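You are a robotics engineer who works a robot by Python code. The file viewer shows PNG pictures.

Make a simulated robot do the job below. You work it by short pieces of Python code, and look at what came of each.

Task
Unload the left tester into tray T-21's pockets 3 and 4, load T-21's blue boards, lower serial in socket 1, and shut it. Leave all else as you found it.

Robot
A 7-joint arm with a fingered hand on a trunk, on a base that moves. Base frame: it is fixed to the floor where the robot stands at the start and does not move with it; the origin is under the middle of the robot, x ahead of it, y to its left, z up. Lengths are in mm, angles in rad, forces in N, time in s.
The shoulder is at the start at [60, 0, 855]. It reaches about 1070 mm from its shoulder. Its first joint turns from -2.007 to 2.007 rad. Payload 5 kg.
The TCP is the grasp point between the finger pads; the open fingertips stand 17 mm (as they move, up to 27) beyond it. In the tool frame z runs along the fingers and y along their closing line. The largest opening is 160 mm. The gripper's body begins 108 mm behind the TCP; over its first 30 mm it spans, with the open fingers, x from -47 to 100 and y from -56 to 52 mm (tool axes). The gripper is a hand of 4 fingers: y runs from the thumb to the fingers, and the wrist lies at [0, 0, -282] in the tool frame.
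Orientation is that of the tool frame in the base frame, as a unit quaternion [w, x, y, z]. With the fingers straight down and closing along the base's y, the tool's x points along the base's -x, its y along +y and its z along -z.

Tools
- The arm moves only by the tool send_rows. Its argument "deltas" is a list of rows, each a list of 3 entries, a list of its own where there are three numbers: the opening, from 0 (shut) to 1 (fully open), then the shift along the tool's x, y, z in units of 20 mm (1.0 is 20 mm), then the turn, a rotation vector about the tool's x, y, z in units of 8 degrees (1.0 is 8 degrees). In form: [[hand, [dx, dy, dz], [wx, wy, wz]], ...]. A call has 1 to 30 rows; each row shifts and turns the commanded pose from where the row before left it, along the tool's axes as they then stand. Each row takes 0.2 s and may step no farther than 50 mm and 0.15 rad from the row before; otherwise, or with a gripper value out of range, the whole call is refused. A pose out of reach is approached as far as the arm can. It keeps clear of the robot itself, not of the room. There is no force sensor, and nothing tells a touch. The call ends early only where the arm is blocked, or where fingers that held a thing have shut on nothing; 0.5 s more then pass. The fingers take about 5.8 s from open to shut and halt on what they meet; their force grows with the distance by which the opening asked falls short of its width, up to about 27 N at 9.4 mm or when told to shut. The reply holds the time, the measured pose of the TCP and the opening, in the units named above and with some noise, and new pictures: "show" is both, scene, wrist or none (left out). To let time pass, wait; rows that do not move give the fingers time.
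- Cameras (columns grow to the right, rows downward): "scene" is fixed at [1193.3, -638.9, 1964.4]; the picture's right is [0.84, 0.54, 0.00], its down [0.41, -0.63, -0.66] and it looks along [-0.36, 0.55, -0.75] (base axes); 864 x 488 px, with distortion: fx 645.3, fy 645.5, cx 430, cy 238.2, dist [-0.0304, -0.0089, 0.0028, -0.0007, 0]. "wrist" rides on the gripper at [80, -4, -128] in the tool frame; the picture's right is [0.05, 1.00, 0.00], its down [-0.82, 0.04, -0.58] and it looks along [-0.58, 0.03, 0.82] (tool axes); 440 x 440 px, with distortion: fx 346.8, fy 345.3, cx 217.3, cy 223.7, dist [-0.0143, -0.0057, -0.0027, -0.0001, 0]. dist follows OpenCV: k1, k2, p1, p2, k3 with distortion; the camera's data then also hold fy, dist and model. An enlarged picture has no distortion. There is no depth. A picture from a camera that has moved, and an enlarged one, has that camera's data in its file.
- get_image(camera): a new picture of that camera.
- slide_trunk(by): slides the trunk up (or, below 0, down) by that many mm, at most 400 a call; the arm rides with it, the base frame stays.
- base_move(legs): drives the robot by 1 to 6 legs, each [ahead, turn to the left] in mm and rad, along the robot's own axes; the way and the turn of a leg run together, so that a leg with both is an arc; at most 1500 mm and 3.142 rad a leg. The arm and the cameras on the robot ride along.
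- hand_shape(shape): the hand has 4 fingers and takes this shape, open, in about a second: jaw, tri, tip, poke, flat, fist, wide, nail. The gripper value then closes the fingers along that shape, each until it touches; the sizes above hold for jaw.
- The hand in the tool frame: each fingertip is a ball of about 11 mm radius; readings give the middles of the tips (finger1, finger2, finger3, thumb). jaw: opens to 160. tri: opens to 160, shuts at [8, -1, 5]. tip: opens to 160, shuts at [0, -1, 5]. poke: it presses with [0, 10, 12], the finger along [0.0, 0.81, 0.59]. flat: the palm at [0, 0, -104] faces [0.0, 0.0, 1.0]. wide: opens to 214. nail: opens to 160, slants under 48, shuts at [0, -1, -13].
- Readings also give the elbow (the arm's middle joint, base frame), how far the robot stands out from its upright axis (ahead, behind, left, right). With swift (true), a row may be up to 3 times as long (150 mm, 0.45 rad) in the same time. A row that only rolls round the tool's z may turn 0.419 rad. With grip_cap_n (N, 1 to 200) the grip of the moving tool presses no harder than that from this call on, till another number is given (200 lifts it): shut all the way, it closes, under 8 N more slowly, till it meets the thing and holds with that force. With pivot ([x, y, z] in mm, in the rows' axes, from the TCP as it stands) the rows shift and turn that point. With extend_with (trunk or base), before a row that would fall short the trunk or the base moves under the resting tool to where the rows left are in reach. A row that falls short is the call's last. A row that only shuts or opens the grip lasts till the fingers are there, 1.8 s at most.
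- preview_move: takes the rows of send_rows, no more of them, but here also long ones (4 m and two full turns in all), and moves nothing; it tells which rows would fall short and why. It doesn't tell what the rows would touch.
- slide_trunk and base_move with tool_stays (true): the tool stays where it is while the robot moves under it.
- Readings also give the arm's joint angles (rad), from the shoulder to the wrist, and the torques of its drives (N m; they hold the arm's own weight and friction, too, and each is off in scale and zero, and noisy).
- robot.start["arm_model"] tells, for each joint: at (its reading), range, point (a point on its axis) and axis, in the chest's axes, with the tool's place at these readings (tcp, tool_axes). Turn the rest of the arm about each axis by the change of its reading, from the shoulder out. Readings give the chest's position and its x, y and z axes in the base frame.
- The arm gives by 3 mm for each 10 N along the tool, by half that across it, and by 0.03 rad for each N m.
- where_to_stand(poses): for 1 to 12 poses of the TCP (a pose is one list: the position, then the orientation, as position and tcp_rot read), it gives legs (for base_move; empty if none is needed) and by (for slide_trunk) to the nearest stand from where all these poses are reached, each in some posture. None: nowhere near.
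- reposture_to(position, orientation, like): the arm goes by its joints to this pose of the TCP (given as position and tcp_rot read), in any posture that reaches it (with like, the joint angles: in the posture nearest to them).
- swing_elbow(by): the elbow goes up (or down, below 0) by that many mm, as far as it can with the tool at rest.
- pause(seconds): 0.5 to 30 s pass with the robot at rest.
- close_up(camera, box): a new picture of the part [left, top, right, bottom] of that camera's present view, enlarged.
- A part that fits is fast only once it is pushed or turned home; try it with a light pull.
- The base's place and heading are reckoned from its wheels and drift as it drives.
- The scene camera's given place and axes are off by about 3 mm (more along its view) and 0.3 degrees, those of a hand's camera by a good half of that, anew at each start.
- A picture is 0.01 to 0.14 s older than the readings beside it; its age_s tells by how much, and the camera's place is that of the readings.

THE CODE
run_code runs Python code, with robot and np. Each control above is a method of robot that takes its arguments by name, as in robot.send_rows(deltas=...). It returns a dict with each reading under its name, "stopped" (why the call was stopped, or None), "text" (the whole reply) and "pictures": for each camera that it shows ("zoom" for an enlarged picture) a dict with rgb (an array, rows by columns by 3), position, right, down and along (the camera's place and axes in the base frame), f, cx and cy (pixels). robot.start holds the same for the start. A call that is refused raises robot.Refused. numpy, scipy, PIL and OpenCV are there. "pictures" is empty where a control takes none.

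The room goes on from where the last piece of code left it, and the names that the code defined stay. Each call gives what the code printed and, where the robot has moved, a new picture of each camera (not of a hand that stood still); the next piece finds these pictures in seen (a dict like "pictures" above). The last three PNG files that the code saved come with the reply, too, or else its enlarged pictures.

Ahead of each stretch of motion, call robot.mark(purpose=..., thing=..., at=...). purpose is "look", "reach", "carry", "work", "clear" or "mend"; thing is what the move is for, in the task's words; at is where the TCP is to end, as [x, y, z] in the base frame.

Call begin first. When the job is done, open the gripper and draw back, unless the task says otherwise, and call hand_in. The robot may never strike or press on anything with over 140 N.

Request:
begin()

```text
The code runs in /workdir/runs/start0.
time_s: 0.0
position: [535.5, -96.8, 1106.8]
tcp_rot: [0.001, -0.001, 1.0, 0.0]
width: 160.1
shape: jaw
fingertips: [[30.4, 89.5, 7.5], [0.3, 90.1, 7.3], [-30.4, 89.3, 6.6], [0.0, -91.7, 3.9]]
joint angles: [0.218, 0.232, 0.023, 1.005, -0.951, 2.449, -2.714]
joint torques: [0.67, -15.2, 0.31, -12.01, 0.37, -0.02, 0.06]
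elbow: [183.6, -26.7, 1222.5]
trunk travel left (down, up): [-464.0, 526.0]
robot x, y, heading: [-5.3, -0.0, 0.001]
stands out: [600.0, 302.0, 345.0, 345.0]
chest position: [-1.2, -0.1, 855.1]
chest axes: [[1.0, 0.0, -0.0001], [0.0, 1.0, 0.0], [0.0001, 0.0, 1.0]]
at 0 s; pictures: scene, wrist
```

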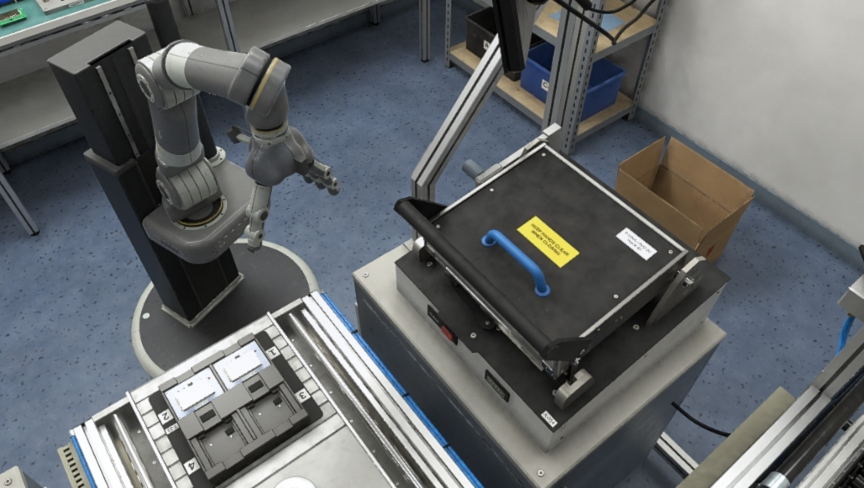

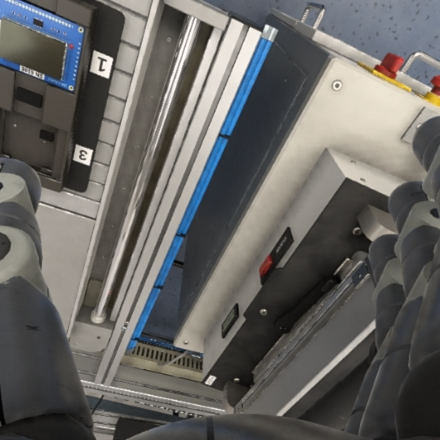

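```python
import numpy as np, json
from PIL import Image
print({k:(v if k not in('pictures',) else None) for k,v in robot.start.items()})
def zoom(cam,box,name):
    r=robot.close_up(camera=cam,box=box)
    p=r['pictures']['zoom']
    Image.fromarray(p['rgb']).save(name)
    print({k:v for k,v in p.items() if k!='rgb'},p['rgb'].shape)
    return p
z1=zoom('scene',[140,310,340,488],'a.png')
z2=zoom('scene',[380,120,740,460],'b.png')
z3=zoom('wrist',[0,0,140,200],'c.png')
```

```text
{'stopped': None, 'text': 'time_s: 0.0\nposition: [535.5, -96.8, 1106.8]\ntcp_rot: [0.001, -0.001, 1.0, 0.0]\nwidth: 160.1\nshape: jaw\nfingertips: [[30.4, 89.5, 7.5], [0.3, 90.1, 7.3], [-30.4, 89.3, 6.6], [0.0, -91.7, 3.9]]\njoint angles: [0.218, 0.232, 0.023, 1.005, -0.951, 2.449, -2.714]\njoint torques: [0.67, -15.2, 0.31, -12.01, 0.37, -0.02, 0.06]\nelbow: [183.6, -26.7, 1222.5]\ntrunk travel left (down, up): [-464.0, 526.0]\nrobot x, y, heading: [-5.3, -0.0, 0.001]\nstands out: [600.0, 302.0, 345.0, 345.0]\nchest position: [-1.2, -0.1, 855.1]\nchest axes: [[1.0, 0.0, -0.0001], [0.0, 1.0, 0.0], [0.0001, 0.0, 1.0]]', 'time_s': 0.0, 'position': [535.5, -96.8, 1106.8], 'tcp_rot': [0.001, -0.001, 1.0, 0.0], 'width': 160.1, 'shape': 'jaw', 'fingertips': [[30.4, 89.5, 7.5], [0.3, 90.1, 7.3], [-30.4, 89.3, 6.6], [0.0, -91.7, 3.9]], 'joint angles': [0.218, 0.232, 0.023, 1.005, -0.951, 2.449, -2.714], 'joint torques': [0.67, -15.2, 0.31, -12.01, 0.37, -0.02, 0.06], 'elbow': [183.6, -26.7, 1222.5], 'trunk travel left (down, up)': [-464.0, 526.0], 'robot x, y, heading': [-5.3, -0.0, 0.001], 'stands out': [600.0, 302.0, 345.0, 345.0], 'chest position': [-1.2, -0.1, 855.1], 'chest axes': [[1.0, 0.0, -0.0001], [0.0, 1.0, 0.0], [0.0001, 0.0, 1.0]], 'pictures': None, 'arm_model': {'at': [0.21799, 0.23213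, 0.02339, 1.00548, -0.95155, 2.44905, -2.71381], 'range': [[-1.95477, 1.95477], [-0.31416, 2.70526], [-2.56563, 2.56563], [0.03491, 2.56563], [-2.86234, 2.86234], [-2.86234, 2.86234], [-3.00197, 3.00197]], 'point': [[60.0, 0.0, -99.9], [60.0, 0.0, 0.1], [86.0, -5.8, 113.0], [184.6, -26.7, 367.5], [288.4, -47.7, 446.0], [536.1, -97.1, 533.5], [536.1, -97.2, 463.5]], 'axis': [[0.0001, 0.0, -1.0], [0.2163, 0.9763, 0.0], [0.2245, -0.0498, 0.9732], [0.1941, 0.981, 0.0054], [0.9267, -0.1851, 0.3271], [0.788, 0.3592, -0.5], [0.0003, -0.0001, -1.0]], 'slides': [False, False, False, False, False, False, False], 'tcp': [536.2, -97.2, 251.7], 'tool_axes': [[-1.0, -0.0001, -0.0003], [-0.0001, 1.0, -0.0001], [0.0003, -0.0001, -1.0]]}}
{'position': array([1193.3, -638.9, 1964.4]), 'right': array([0.8399, 0.5428, 0.    ]), 'down': array([ 0.4092, -0.6331, -0.6571]), 'along': array([-0.3567,  0.5519, -0.7538]), 'f': 1747.4, 'cx': 949.9, 'cy': -194.4, 'age_s': 0.032} (486, 864, 3)
{'position': array([1193.3, -638.9, 1964.4]), 'right': array([0.8399, 0.5428, 0.    ]), 'down': array([ 0.4092, -0.6331, -0.6571]), 'along': array([-0.3567,  0.5519, -0.7538]), 'f': 914.0, 'cx': 245.3, 'cy': 169.7, 'age_s': 0.032} (486, 864, 3)
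{'position': array([ 456.8, -101.8, 1233. ]), 'right': array([-5.070e-02,  9.988e-01, -3.000e-04]), 'down': array([0.8156, 0.0416, 0.5771]), 'along': array([ 0.5763,  0.0291, -0.8167]), 'f': 751.7, 'cx': 496.8, 'cy': 491.0, 'age_s': 0.052} (440, 440, 3)
at 0 s; pictures: a.png, b.png, c.png
```

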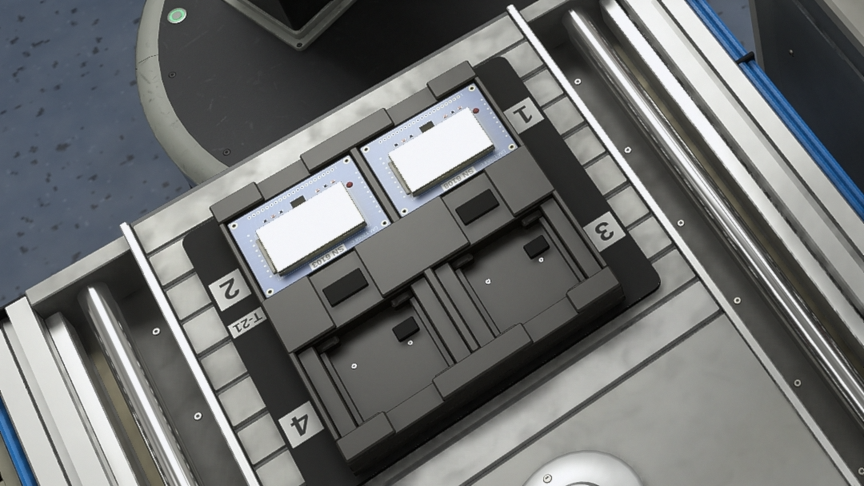

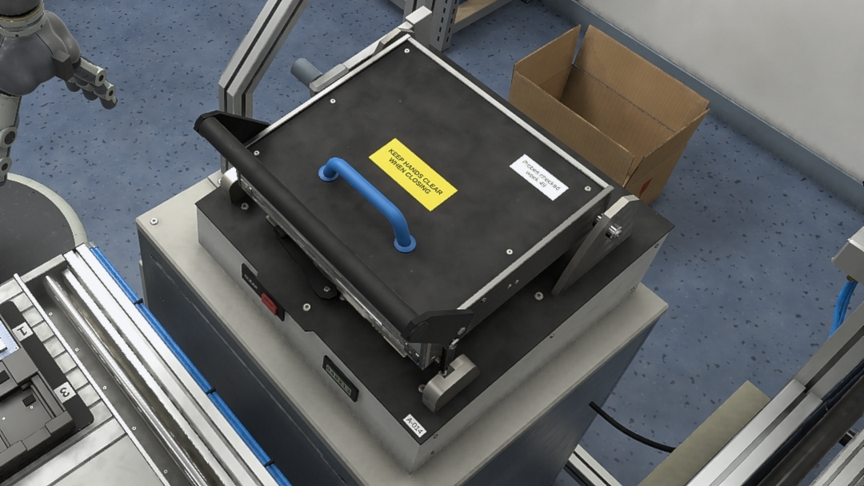

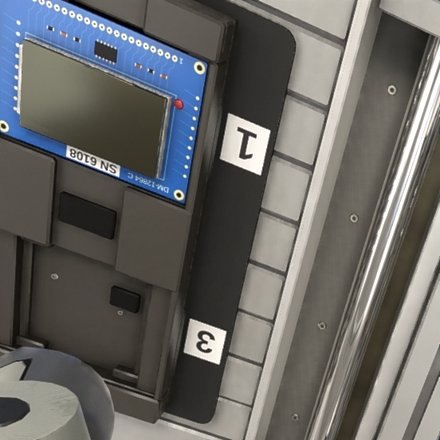

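```python
z1=zoom('scene',[160,335,280,420],'a.png')
z2=zoom('scene',[500,310,644,430],'b.png')
z3=zoom('scene',[380,170,524,290],'c.png')
```

```text
{'position': array([1193.3, -638.9, 1964.4]), 'right': array([0.8399, 0.5428, 0.    ]), 'down': array([ 0.4092, -0.6331, -0.6571]), 'along': array([-0.3567,  0.5519, -0.7538]), 'f': 3664.8, 'cx': 1629.5, 'cy': -549.6, 'age_s': 0.032} (486, 864, 3)
{'position': array([1193.3, -638.9, 1964.4]), 'right': array([0.8399, 0.5428, 0.    ]), 'down': array([ 0.4092, -0.6331, -0.6571]), 'along': array([-0.3567,  0.5519, -0.7538]), 'f': 2601.0, 'cx': -143.1, 'cy': -289.3, 'age_s': 0.032} (486, 864, 3)
{'position': array([1193.3, -638.9, 1964.4]), 'right': array([0.8399, 0.5428, 0.    ]), 'down': array([ 0.4092, -0.6331, -0.6571]), 'along': array([-0.3567,  0.5519, -0.7538]), 'f': 2611.8, 'cx': 342.6, 'cy': 276.7, 'age_s': 0.032} (486, 864, 3)
at 0 s; pictures: a.png, b.png, c.png
```

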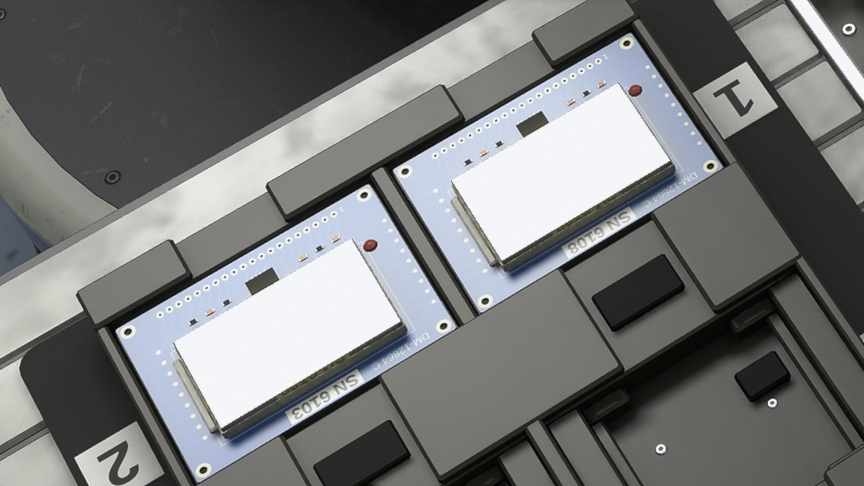

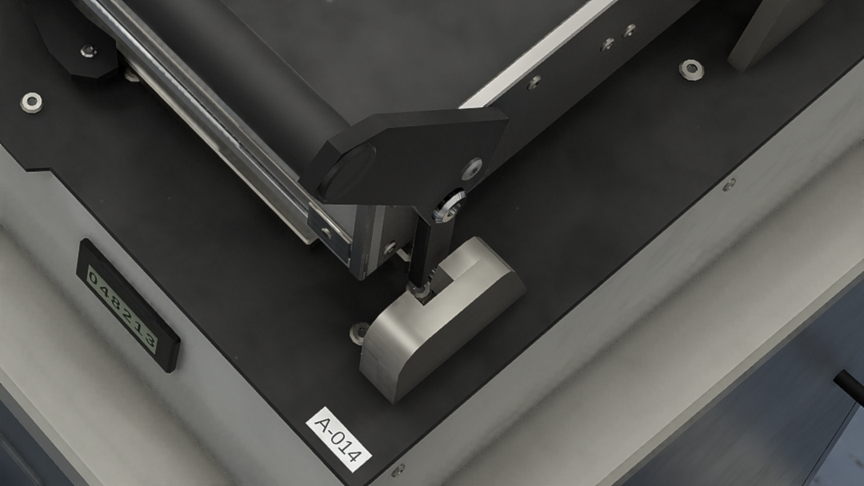

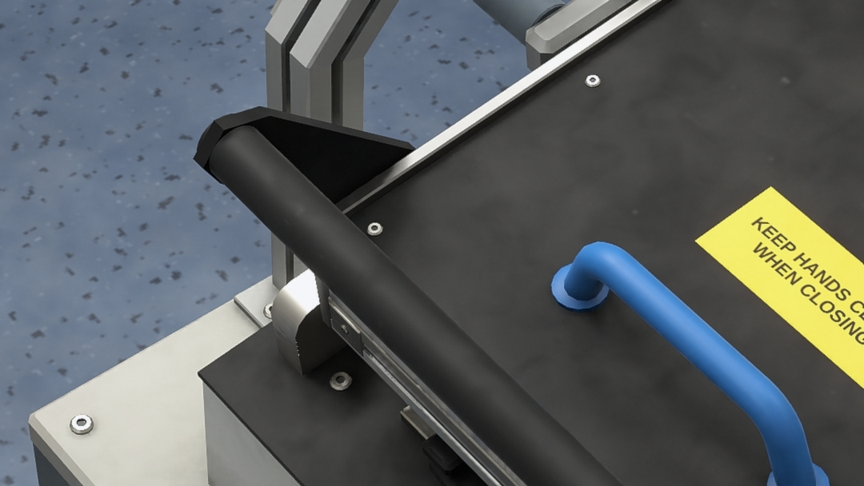

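```python
import cv2
from scipy.spatial.transform import Rotation as Rot
np.set_printoptions(precision=3,suppress=True,linewidth=150)
def zoom(cam,box,name=None,scale=1):
    r=robot.close_up(camera=cam,box=box)
    p=r['pictures']['zoom']
    if name:
        im=Image.fromarray(p['rgb'])
        if scale!=1: im=im.resize((int(im.width*scale),int(im.height*scale)),Image.LANCZOS)
        im.save(name)
    p=dict(p); p['scale']=scale
    return p
def ray(p,uv):
    s=p.get('scale',1)
    u=(uv[0]+0.5)/s-0.5; v=(uv[1]+0.5)/s-0.5
    fx=p['f']; fy=p.get('fy',fx)
    if p.get('dist') is not None:
        K=np.array([[fx,0,p['cx']],[0,fy,p['cy']],[0,0,1.]])
        x,y=cv2.undistortPoints(np.array([[[u,v]]],float),K,np.array(p['dist'],float))[0,0]
    else:
        x=(u-p['cx'])/fx; y=(v-p['cy'])/fy
    d=np.array(p['right'])*x+np.array(p['down'])*y+np.array(p['along'])
    return np.array(p['position'],float),d/np.linalg.norm(d)
def onz(p,uv,z):
    o,d=ray(p,uv); return o+d*(z-o[2])/d[2]
def onplane(p,uv,p0,n):
    o,d=ray(p,uv); return o+d*np.dot(np.array(p0)-o,n)/np.dot(d,n)
def tri(*obs):
    A=np.zeros((3,3));b=np.zeros(3);R=[]
    for p,uv in obs:
        o,d=ray(p,uv);M=np.eye(3)-np.outer(d,d);A+=M;b+=M@o;R.append((o,M))
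    X=np.linalg.solve(A,b)
    return X,[round(float(np.linalg.norm(M@(X-o))),1) for o,M in R]
def proj(p,X):
    X=np.atleast_2d(np.array(X,float))-np.array(p['position'])
    c=np.stack([X@np.array(p['right']),X@np.array(p['down']),X@np.array(p['along'])],1)
    fx=p['f']; fy=p.get('fy',fx)
    K=np.array([[fx,0,p['cx']],[0,fy,p['cy']],[0,0,1.]])
    d=np.array(p['dist'],float) if p.get('dist') is not None else np.zeros(5)
    uv=cv2.projectPoints(c,np.zeros(3),np.zeros(3),K,d)[0][:,0]
    s=p.get('scale',1)
    return (uv+0.5)*s-0.5
S0=robot.start['pictures']['scene'];W0=robot.start['pictures']['wrist']
print({k:v for k,v in W0.items() if k!='rgb'})
sA,sB,sC=z1,z2,z3
w1=zoom('wrist',[240,130,420,310],'a.png',2)
w2=zoom('wrist',[170,250,350,430],'b.png',2)
s3=zoom('scene',[340,240,520,370],'c.png')
```

```text
{'position': array([ 456.8, -101.8, 1233. ]), 'right': array([-0.051,  0.999, -0.   ]), 'down': array([0.816, 0.042, 0.577]), 'along': array([ 0.576,  0.029, -0.817]), 'f': 346.8, 'cx': 217.3, 'cy': 223.7, 'fy': 345.3, 'dist': array([-0.014, -0.006, -0.003, -0.   ,  0.   ]), 'model': 'radial', 'age_s': 0.052}
at 0 s; pictures: a.png, b.png, c.png
```

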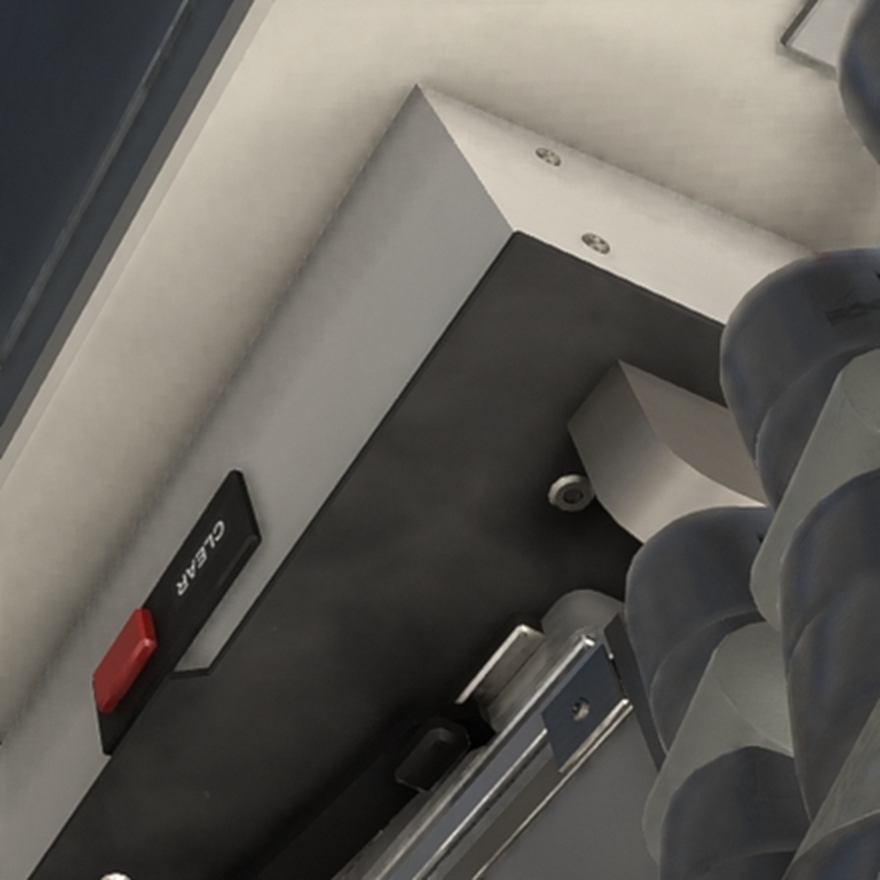

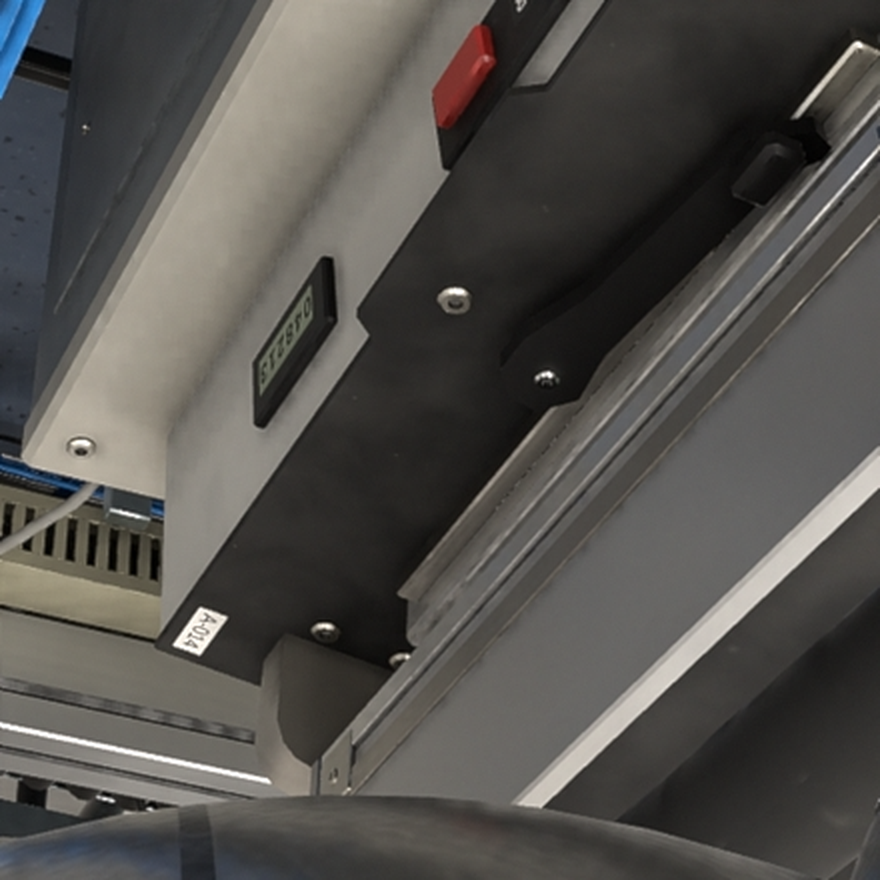

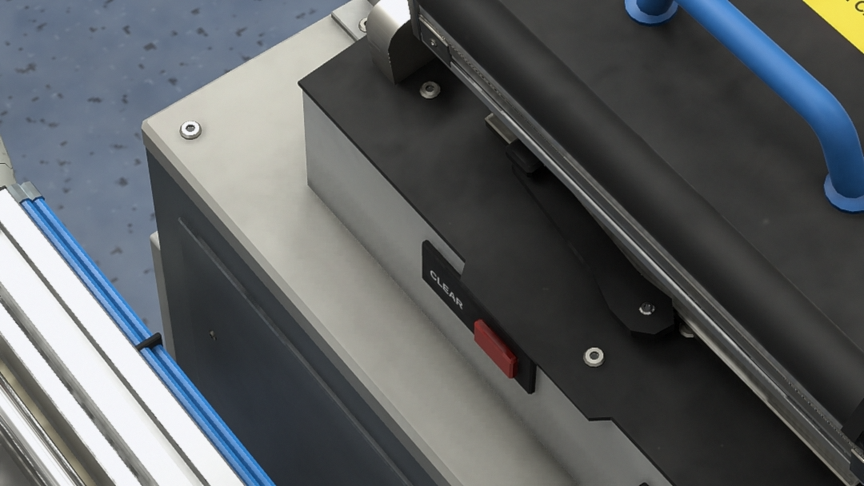

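```python
print('table screw',tri((s3,(190,128)),(W0,(337.5,86))))
print('deck corner NL',tri((s3,(299,81)),(w1,(516,233))))
print('deck bottom',tri((s3,(308,185)),(w1,(417,85))))
print('deck screw L',tri((s3,(429,89)),(w1,(571,494))))
print('deck screw M',tri((s3,(594,355)),(w2,(454,301))))
print('lever screw',tri((s3,(647,309)),(w2,(546,379))))
print('deck screw R',tri((sB,(360,332)),(w2,(325,632))))
print('label',tri((sB,(339,440)),(w2,(200,631))))
print('lid screw L',tri((sC,(345,328)),(w1,(580,708))))
print('lid screw R',tri((sB,(327,234)),(w2,(334,776))))
wt=zoom('wrist',[0,0,140,200],'a.png',2)
s4=zoom('scene',[140,310,340,488],'b.png',1.5)
s5=zoom('scene',[610,220,754,340],'c.png',1.5)
```

```text
table screw (array([560.788,  59.041, 768.391]), [1.3, 1.3])
deck corner NL (array([643.864,  64.929, 862.843]), [2.6, 2.6])
deck bottom (array([646.17 ,  65.178, 763.809]), [1.5, 1.5])
deck screw L (array([715.455,  95.593, 872.326]), [2.0, 2.0])
deck screw M (array([885.425,  -5.243, 866.579]), [1.8, 1.8])
lever screw (array([899.917,  24.514, 885.187]), [1.4, 1.4])
deck screw R (array([1077.281,  -32.951,  870.728]), [1.1, 1.1])
label (array([1091.846,  -82.157,  863.115]), [0.8, 0.8])
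lid screw L (array([729.369,  79.09 , 940.971]), [2.3, 2.3])
lid screw R (array([1051.392,  -35.19 ,  939.141]), [0.9, 0.9])
at 0 s; pictures: a.png, b.png, c.png
```

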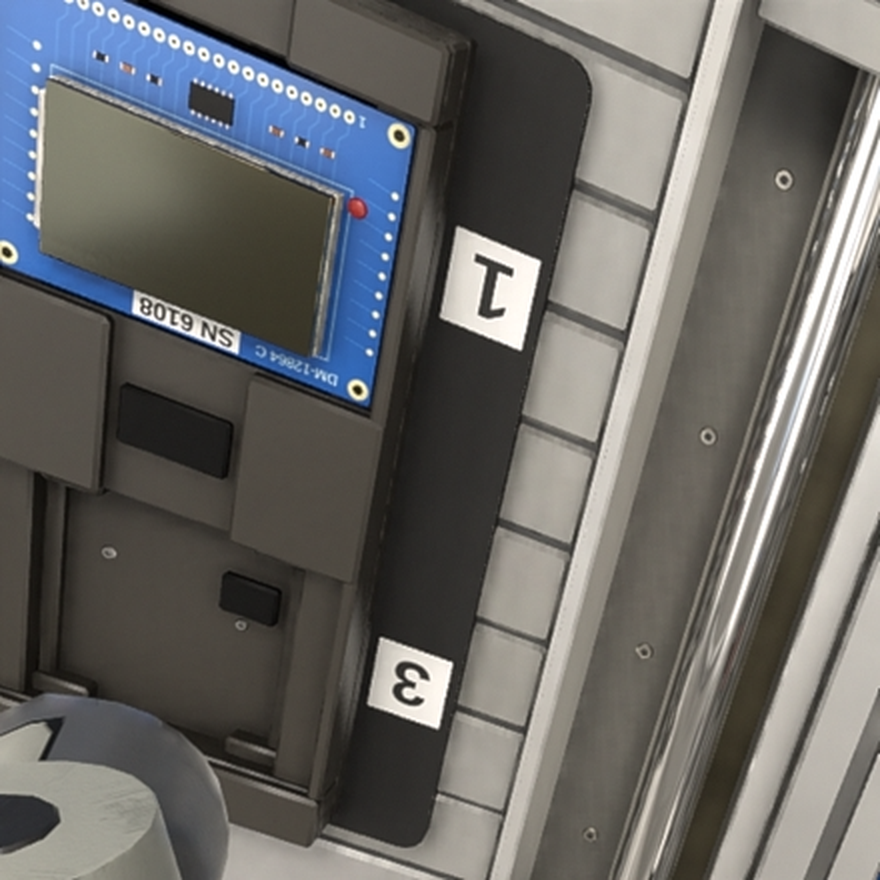

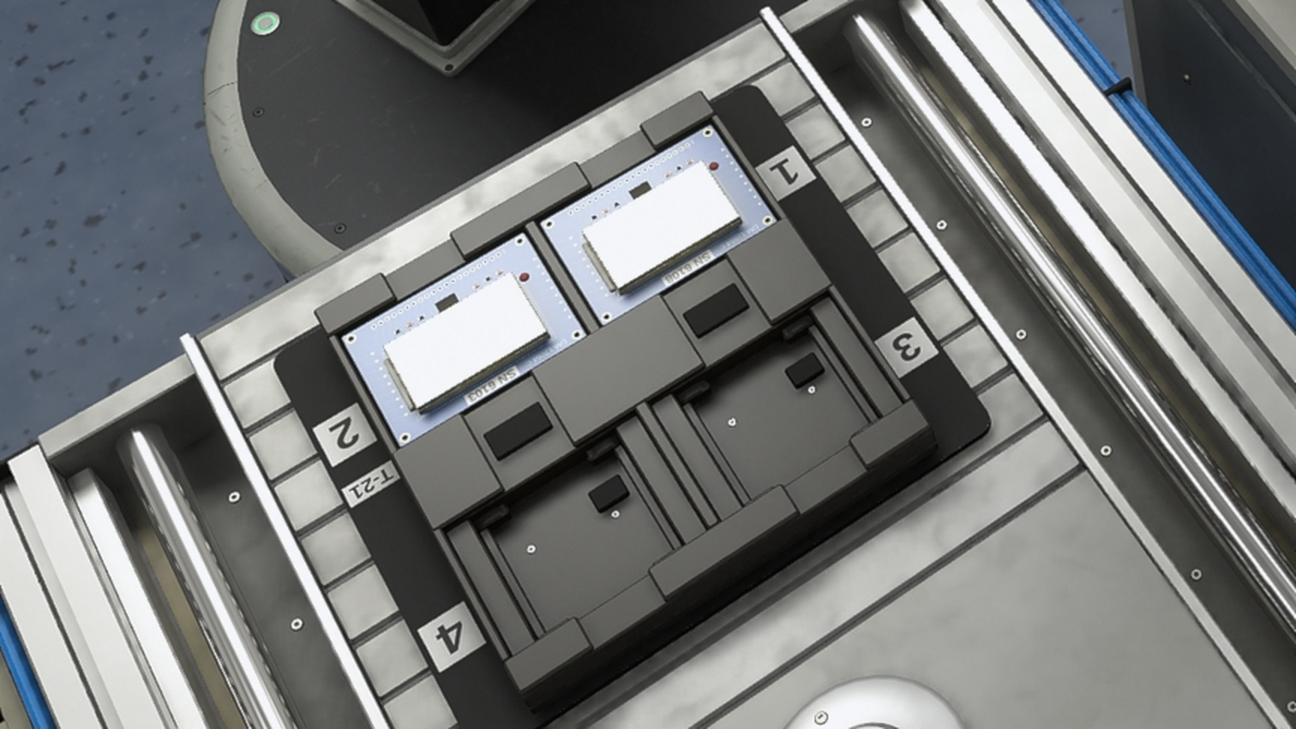

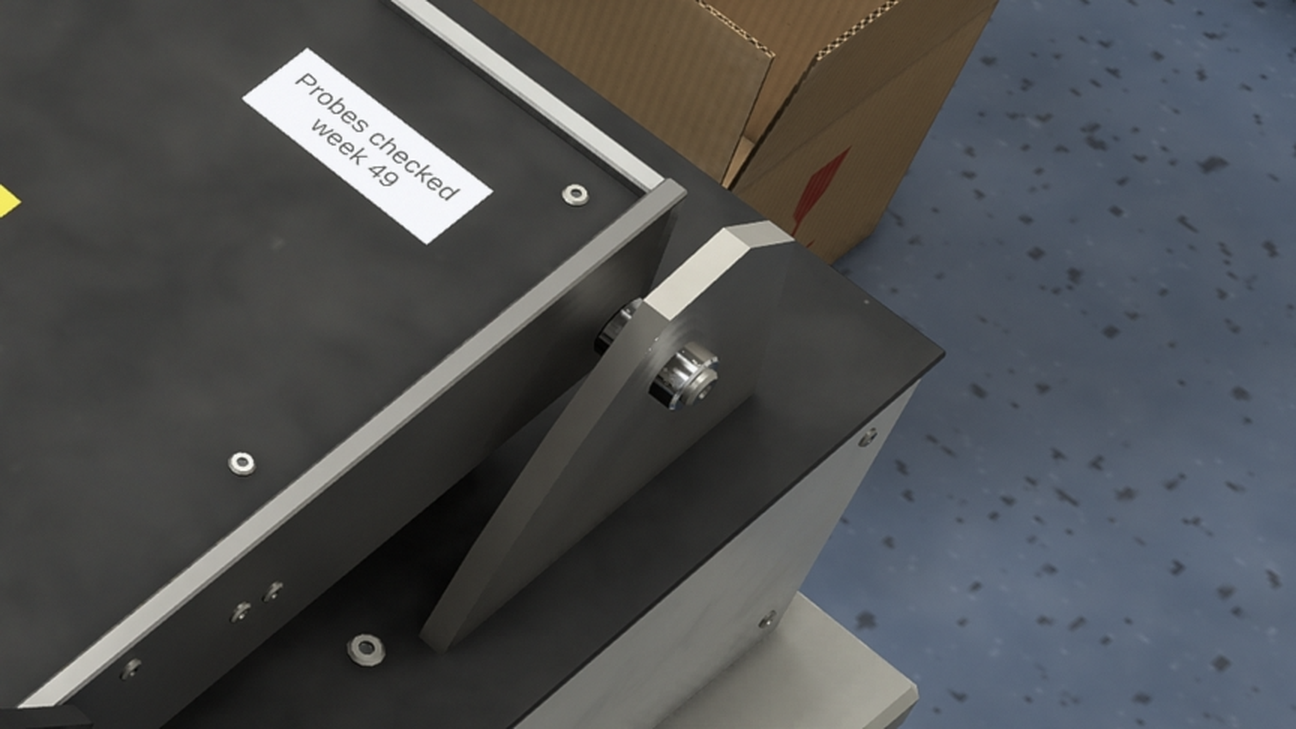

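```python
for n,a,b in [('hole TR',(708,132),(399,135)),('hole BR',(767,220),(357,390)),('hole BL',(606,316),(6,252)),('led',(714,166),(358,208)),('p3 screw',(732,422),(109,552)),('p3 screw2',(812,390),(241,625)),('conv screw',(866,122),(784,180)),('conv s2',(941,225),(708,436)),('conv s3',(1021,335),(643,651))]:
    print(n,tri((s4,a),(wt,b)))
th=np.radians(-19.55)
U=np.array([np.cos(th),np.sin(th),0]);V=np.array([-np.sin(th),np.cos(th),0]);Z=np.array([0,0,1.])
# scene only frame
L=onz(s3,(429,89),870);Rr=onz(sB,(360,332),870)
print(L,Rr,np.degrees(np.arctan2(*(Rr-L)[1::-1])))
O=(L+Rr)/2;O[2]=0
def T(X): X=np.array(X)-O; return np.array([X@U,X@V,X[2]])
def B(u,v,z): return O+U*u+V*v+Z*z
print('deck corners',T(onz(s3,(299,81),864)),T(onz(s5,(944,353),864)),T(onz(sB,(352,484),864)))
for z in (980,990,1000,1010,1020):
    print(z,'screws',T(onz(sC,(375,228),z)),T(onz(sC,(592,80),z)),T(onz(s5,(241,462),z)),T(onz(s5,(575,194),z)),'handle feet',T(onz(sC,(580,287),z)),T(onz(s3,(850,190),z)))
```

```text
hole TR (array([ 505.216, -240.489,  827.097]), [0.2, 0.2])
hole BR (array([ 564.231, -261.861,  826.513]), [0.3, 0.3])
hole BL (array([ 535.356, -342.528,  826.311]), [0.8, 0.8])
led (array([ 521.352, -253.356,  826.809]), [0.3, 0.3])
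p3 screw (array([ 616.197, -346.904,  812.163]), [0.5, 0.5])
p3 screw2 (array([ 636.622, -314.28 ,  812.094]), [0.2, 0.2])
conv screw (array([ 521.435, -159.637,  742.241]), [0.1, 0.1])
conv s2 (array([ 595.755, -186.106,  740.681]), [0.2, 0.2])
conv s3 (array([ 670.631, -213.007,  739.295]), [0.5, 0.5])
[714.175  99.531 870.   ] [1077.347  -31.279  870.   ] -19.80836543658461
deck corners [-248.075  -52.927  864.   ] [231.658 496.937 864.   ] [242.31  -53.627 864.   ]
980 screws [-190.529   21.724  980.   ] [-203.833  179.581  980.   ] [152.805 178.059 980.   ] [146.356 348.125 980.   ] handle feet [-97.007  78.251 980.   ] [ 58.78  75.73 980.  ]
990 screws [-183.457   16.072  990.   ] [-196.626  172.325  990.   ] [156.389 170.819 990.   ] [150.005 339.157 990.   ] handle feet [-90.885  72.025 990.   ] [ 63.319  69.53  990.   ]
1000 screws [-176.385   10.42  1000.   ] [-189.419  165.07  1000.   ] [ 159.973  163.579 1000.   ] [ 153.654  330.189 1000.   ] handle feet [ -84.764   65.799 1000.   ] [  67.858   63.329 1000.   ]
1010 screws [-169.314    4.768 1010.   ] [-182.212  157.814 1010.   ] [ 163.556  156.338 1010.   ] [ 157.304  321.222 1010.   ] handle feet [ -78.642   59.572 1010.   ] [  72.397   57.128 1010.   ]
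1020 screws [-162.242   -0.884 1020.   ] [-175.006  150.558 1020.   ] [ 167.14   149.098 1020.   ] [ 160.953  312.254 1020.   ] handle feet [ -72.521   53.346 1020.   ] [  76.936   50.928 1020.   ]
at 0 s; pictures: none, as the robot has not moved
```

```python
s6=zoom('scene',[500,360,644,488],'a.png',1.5)
s7=zoom('scene',[450,110,594,200],'b.png',1.5)
s8=zoom('scene',[400,0,680,160],'c.png',1.5)
print('rear bottom',T(onz(s5,(798,592),765)),'near bottom',T(onz(s3,(308,185),765)))
for u in (238,242):
    print(u,'rear top',T(onplane(s5,(944,353),B(u,0,0),U)),T(onplane(s5,(512,728),B(u,0,0),U)),T(onplane(sB,(863,58),B(u,0,0),U)),T(onplane(sB,(352,484),B(u,0,0),U)))
```

```text
rear bottom [241.333 451.948 765.   ] near bottom [-245.337  -53.104  765.   ]
238 rear top [238.    473.053 889.476] [238.    253.458 860.292] [238.    307.895 866.666] [238.    -45.752 845.986]
242 rear top [242.    457.99  905.544] [242.    241.677 876.796] [242.    295.301 883.075] [242.    -53.06  862.703]
at 0 s; pictures: a.png, b.png, c.png
```

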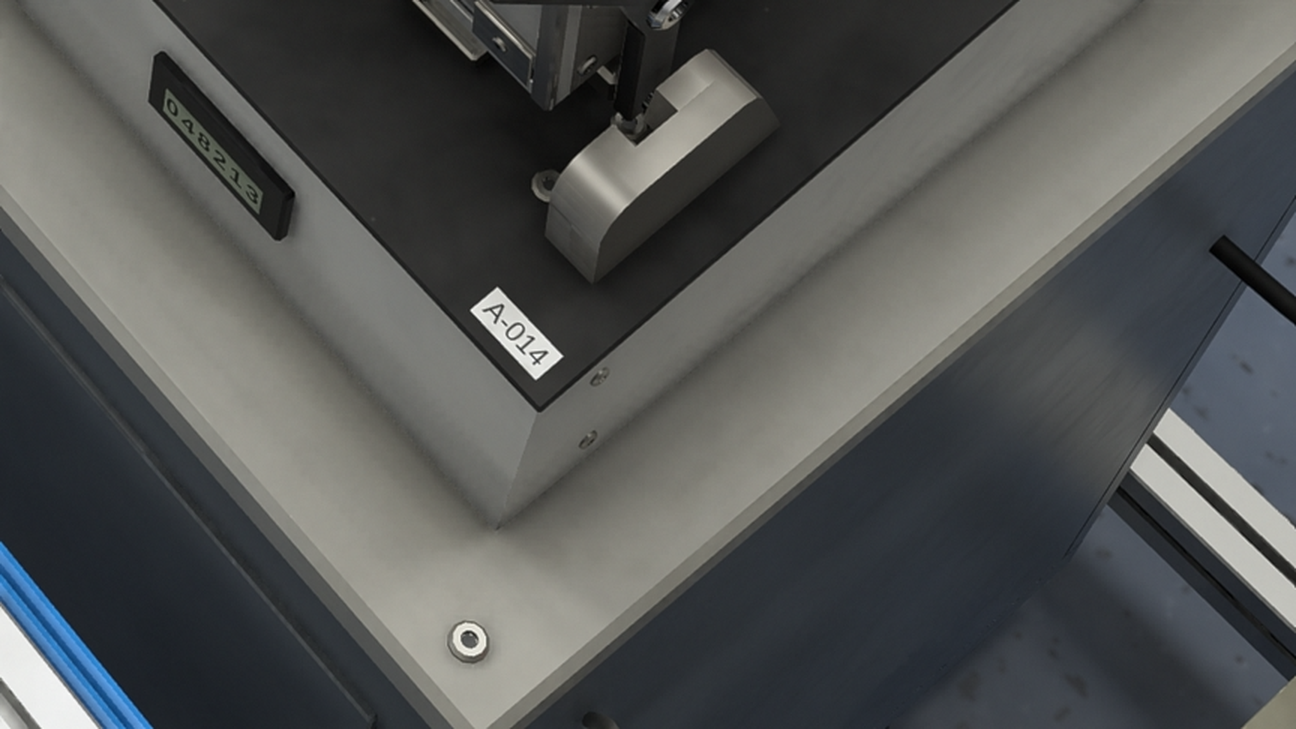

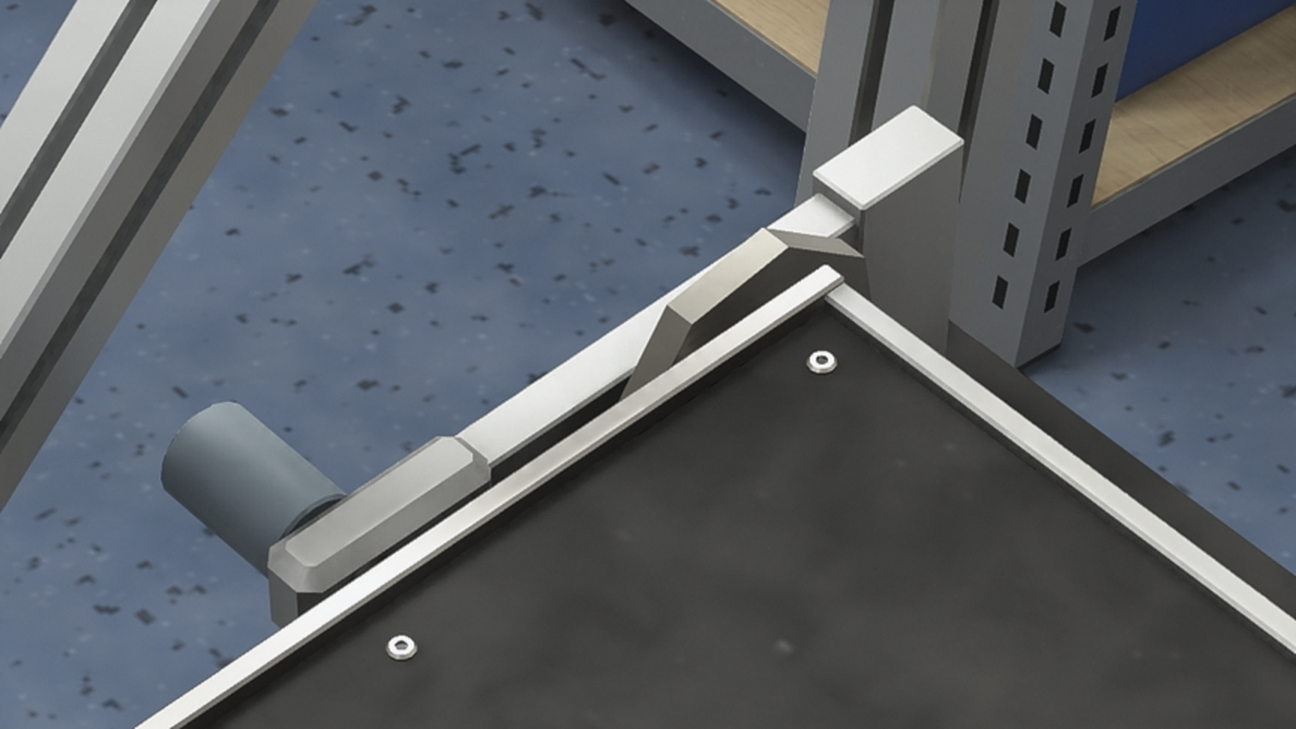

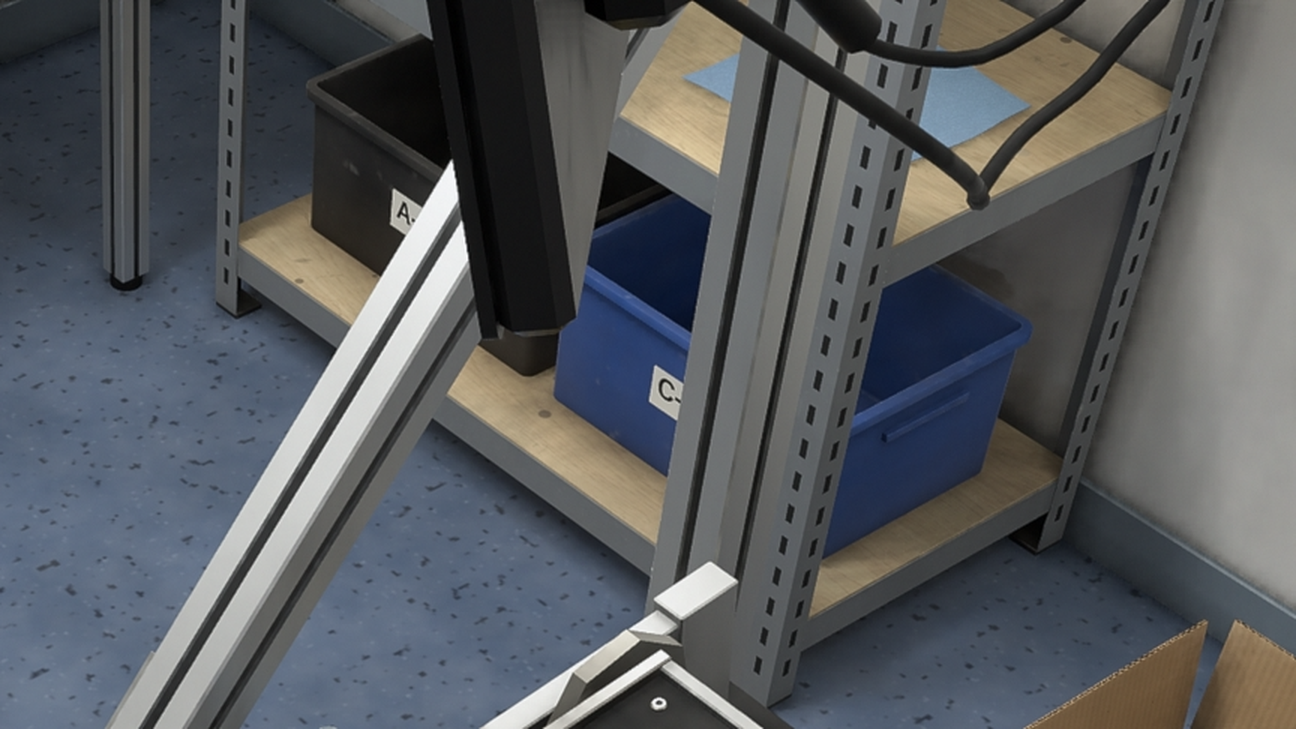

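```python
th=np.radians(-19.7)
U=np.array([np.cos(th),np.sin(th),0]);V=np.array([-np.sin(th),np.cos(th),0])
a=onz(s3,(299,81),863);b=onz(s6,(540,409),863)
print(np.degrees(np.arctan2(*(b-a)[1::-1])),np.linalg.norm(b-a))
O=(a+b)/2;O[2]=0
print(O)
def sym(o1,o2):
    A=np.zeros((3,3));bb=np.zeros(3);R=[]
    for k,(p,uv) in enumerate((o1,o2)):
        o,d=ray(p,uv); o=T(o); d=np.array([d@U,d@V,d[2]])
        if k==0: o[0]*=-1; d[0]*=-1
        M=np.eye(3)-np.outer(d,d);A+=M;bb+=M@o;R.append((o,M))
    X=np.linalg.solve(A,bb); return X,round(float(np.linalg.norm(R[0][1]@(X-R[0][0]))),1)
print('mid screws',sym((s7,(401,646)),(s5,(241,462))))
print('rear screws',sym((s7,(821,360)),(s5,(575,194))))
print('lid rear corner outer',sym((s7,(827,265)),(s5,(686,192))))
print('bracket top front outer',sym((s7,(672,305)),(s5,(669,320))))
print('bracket top rear outer',sym((s7,(765,229)),(s5,(750,247))))
print('handle feet',sym((sC,(580,287)),(s3,(850,190))))
print('deck screws',sym((s3,(429,89)),(sB,(360,332))))
s9=zoom('scene',[470,215,570,305],'a.png',1.5)
s10=zoom('scene',[525,325,605,405],'b.png',1.5)
s11=zoom('scene',[385,190,465,270],'c.png',1.5)
def bright(p,name,g=0.55):
    im=Image.fromarray((255*(p['rgb']/255.)**g).astype(np.uint8)); s=p.get('scale',1)
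    im.resize((int(im.width*s),int(im.height*s)),Image.LANCZOS).save(name)
bright(s10,'b.png');bright(s11,'c.png')
```

```text
-19.849111578583244 494.91768010477966
[876.535 -16.118   0.   ]
mid screws (array([ 169.911,  199.565, 1025.732]), 0.3)
rear screws (array([ 170.125,  345.257, 1044.323]), 0.4)
lid rear corner outer (array([ 192.409,  367.871, 1050.145]), 0.5)
bracket top front outer (array([ 216.453,  335.574, 1036.304]), 0.8)
bracket top rear outer (array([ 216.687,  369.044, 1046.01 ]), 0.4)
handle feet (array([  74.971,  109.717, 1013.884]), 0.9)
deck screws (array([193.392,  55.035, 867.433]), 0.3)
at 0 s; pictures: a.png, b.png, c.png
```

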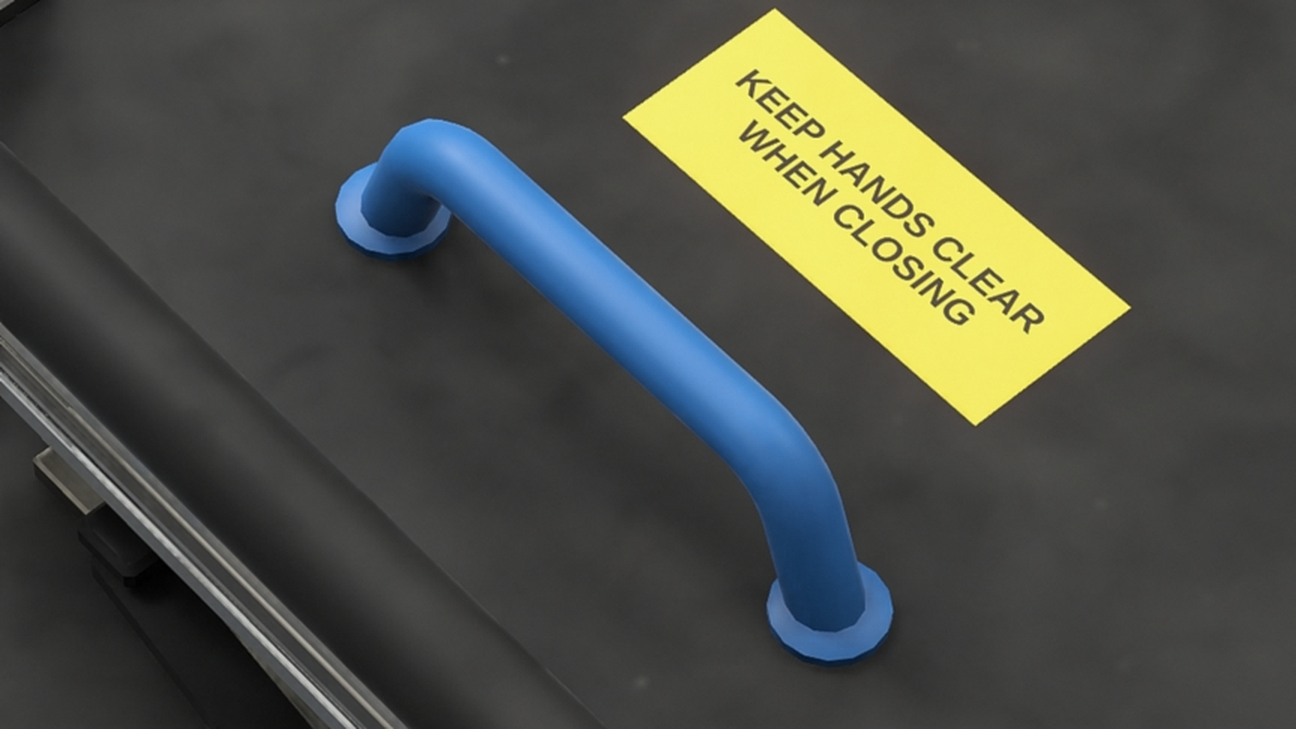

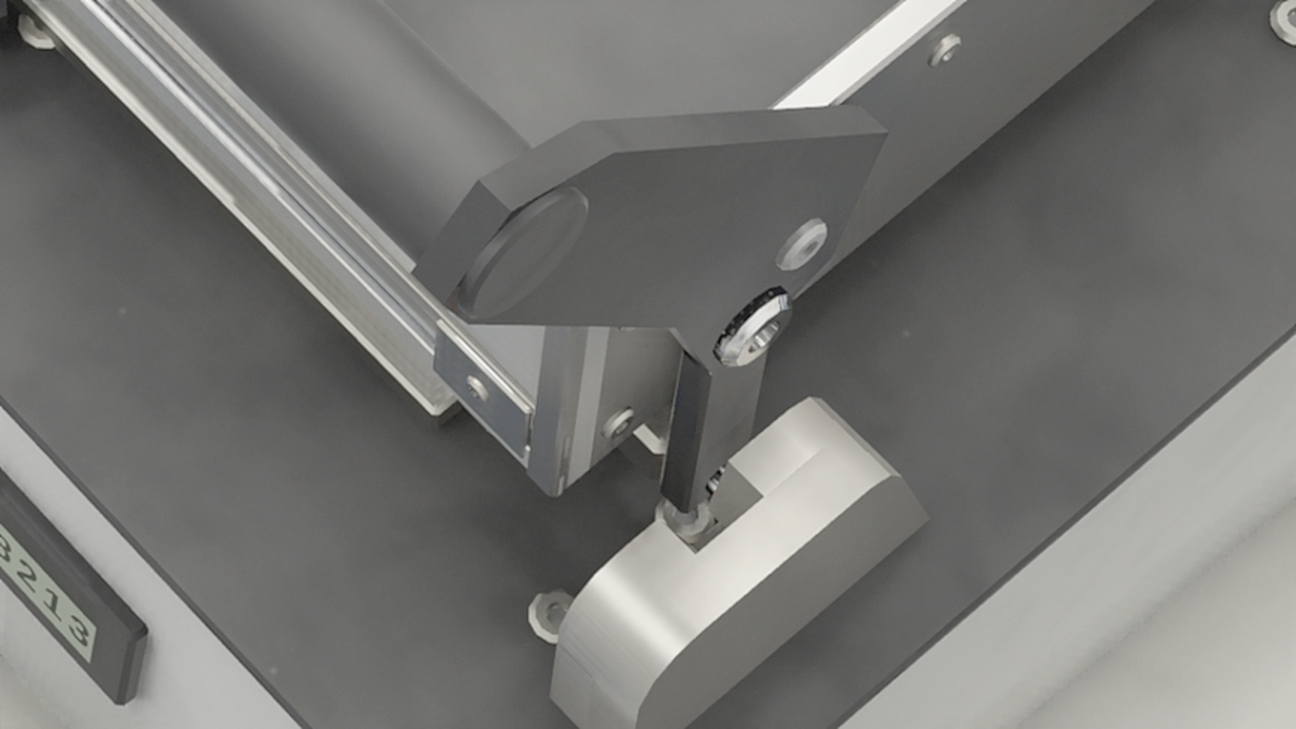

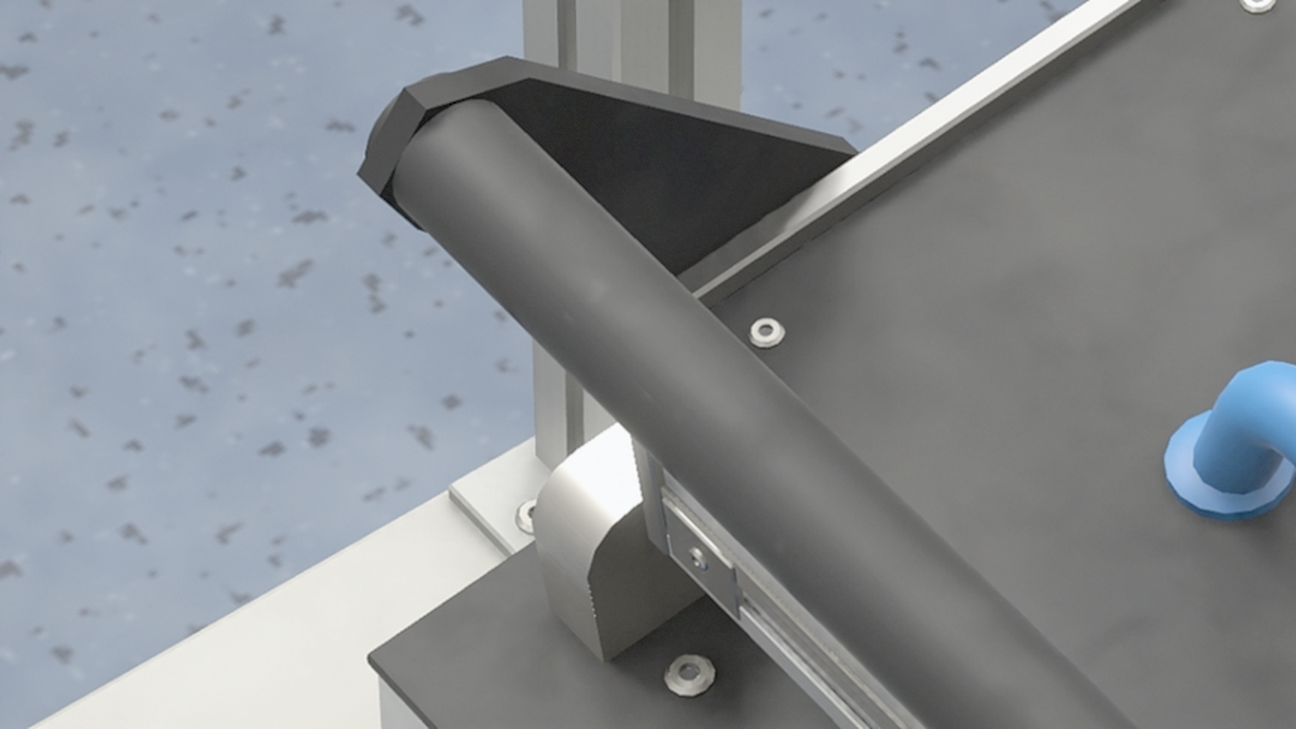

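```python
print('plate top',sym((s11,(507,56)),(s10,(616,154))))
print('plate front top',sym((s11,(404,87)),(s10,(511,213))))
print('plate front',sym((s11,(357,174)),(s10,(445,303))))
print('plate rear',sym((s11,(840,137)),(s10,(888,131))))
def onu(p,uv,u): return T(onplane(p,uv,B(u,0,0),U))
for u in (205,208):
  print(u)
  for n,uv in [('bar',(528,255)),('pivot',(752,325)),('screw',(800,243)),('arm top f',(711,372)),('arm bot f',(690,512)),('arm top r',(768,355)),('roller',(715,483))]:
    print(' ',n,onu(s10,uv,u))
print('block front bottom outer',T(onz(s6,(594,282),867)),'rear',T(onz(s6,(779,124),874)))
print('block front bottom inner L',T(onz(s11,(606,661),867)))
for u in (200,205):
    print('notch f',onu(s10,(657,519),u),'notch r',onu(s10,(728,460),u),'top rear',onu(s10,(812,397),u))
print('hinge',onu(s5,(672,363),216.5),onu(s5,(703,390),230))
print('handle feet',sym((s9,(394,207)),(s9,(829,610))))
for uv in [(500,192),(620,298),(740,407)]:
    for v in (105,107): print(T(onplane(s9,uv,B(0,v,0),V)))
print(T(onplane(s9,(638,277),B(0,105,0),V)),T(onplane(s9,(588,337),B(0,105,0),V)))
s12=zoom('scene',[555,360,595,400],'a.png',1.5);bright(s12,'a.png',0.7)
```

```text
plate top (array([ 202.582,   15.203, 1093.524]), 0.2)
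plate front top (array([ 202.458,  -11.078, 1100.488]), 0.4)
plate front (array([ 202.317,  -23.621, 1083.089]), 0.0)
plate rear (array([ 202.12 ,  105.239, 1013.189]), 0.1)
205
  bar [ 205.      -6.936 1085.463]
  pivot [205.     74.202 977.724]
  screw [ 205.     81.64 1000.19]
  arm top f [205.     64.944 969.782]
  arm bot f [205.     74.354 904.412]
  arm top r [205.     83.863 956.305]
  roller [205.     80.213 909.759]
208
  bar [ 208.     -11.613 1094.161]
  pivot [208.     68.722 987.488]
  screw [ 208.      76.087 1009.732]
  arm top f [208.     59.556 979.624]
  arm bot f [208.     68.873 914.901]
  arm top r [208.     78.288 966.28 ]
  roller [208.     74.674 920.196]
block front bottom outer [227.989  42.153 867.   ] rear [226.898 128.12  874.   ]
block front bottom inner L [-208.646   42.485  867.   ]
notch f [200.     71.676 897.219] notch r [200.     91.483 899.589] top rear [200.    116.155 898.628]
notch f [205.     62.733 914.535] notch r [205.     82.218 916.865] top rear [205.   106.49 915.92]
hinge [216.5   353.45  999.768] [ 230.     349.555 1003.18 ]
handle feet (array([  75.193,  110.577, 1014.58 ]), 0.4)
[ -36.009  105.    1060.107]
[ -37.871  107.    1057.013]
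[   4.531  105.    1060.705]
[   2.808  107.    1057.613]
[  43.792  105.    1060.375]
[  42.203  107.    1057.282]
[   8.767  105.    1072.042] [  -3.121  105.    1039.499]
at 0 s; pictures: a.png
```

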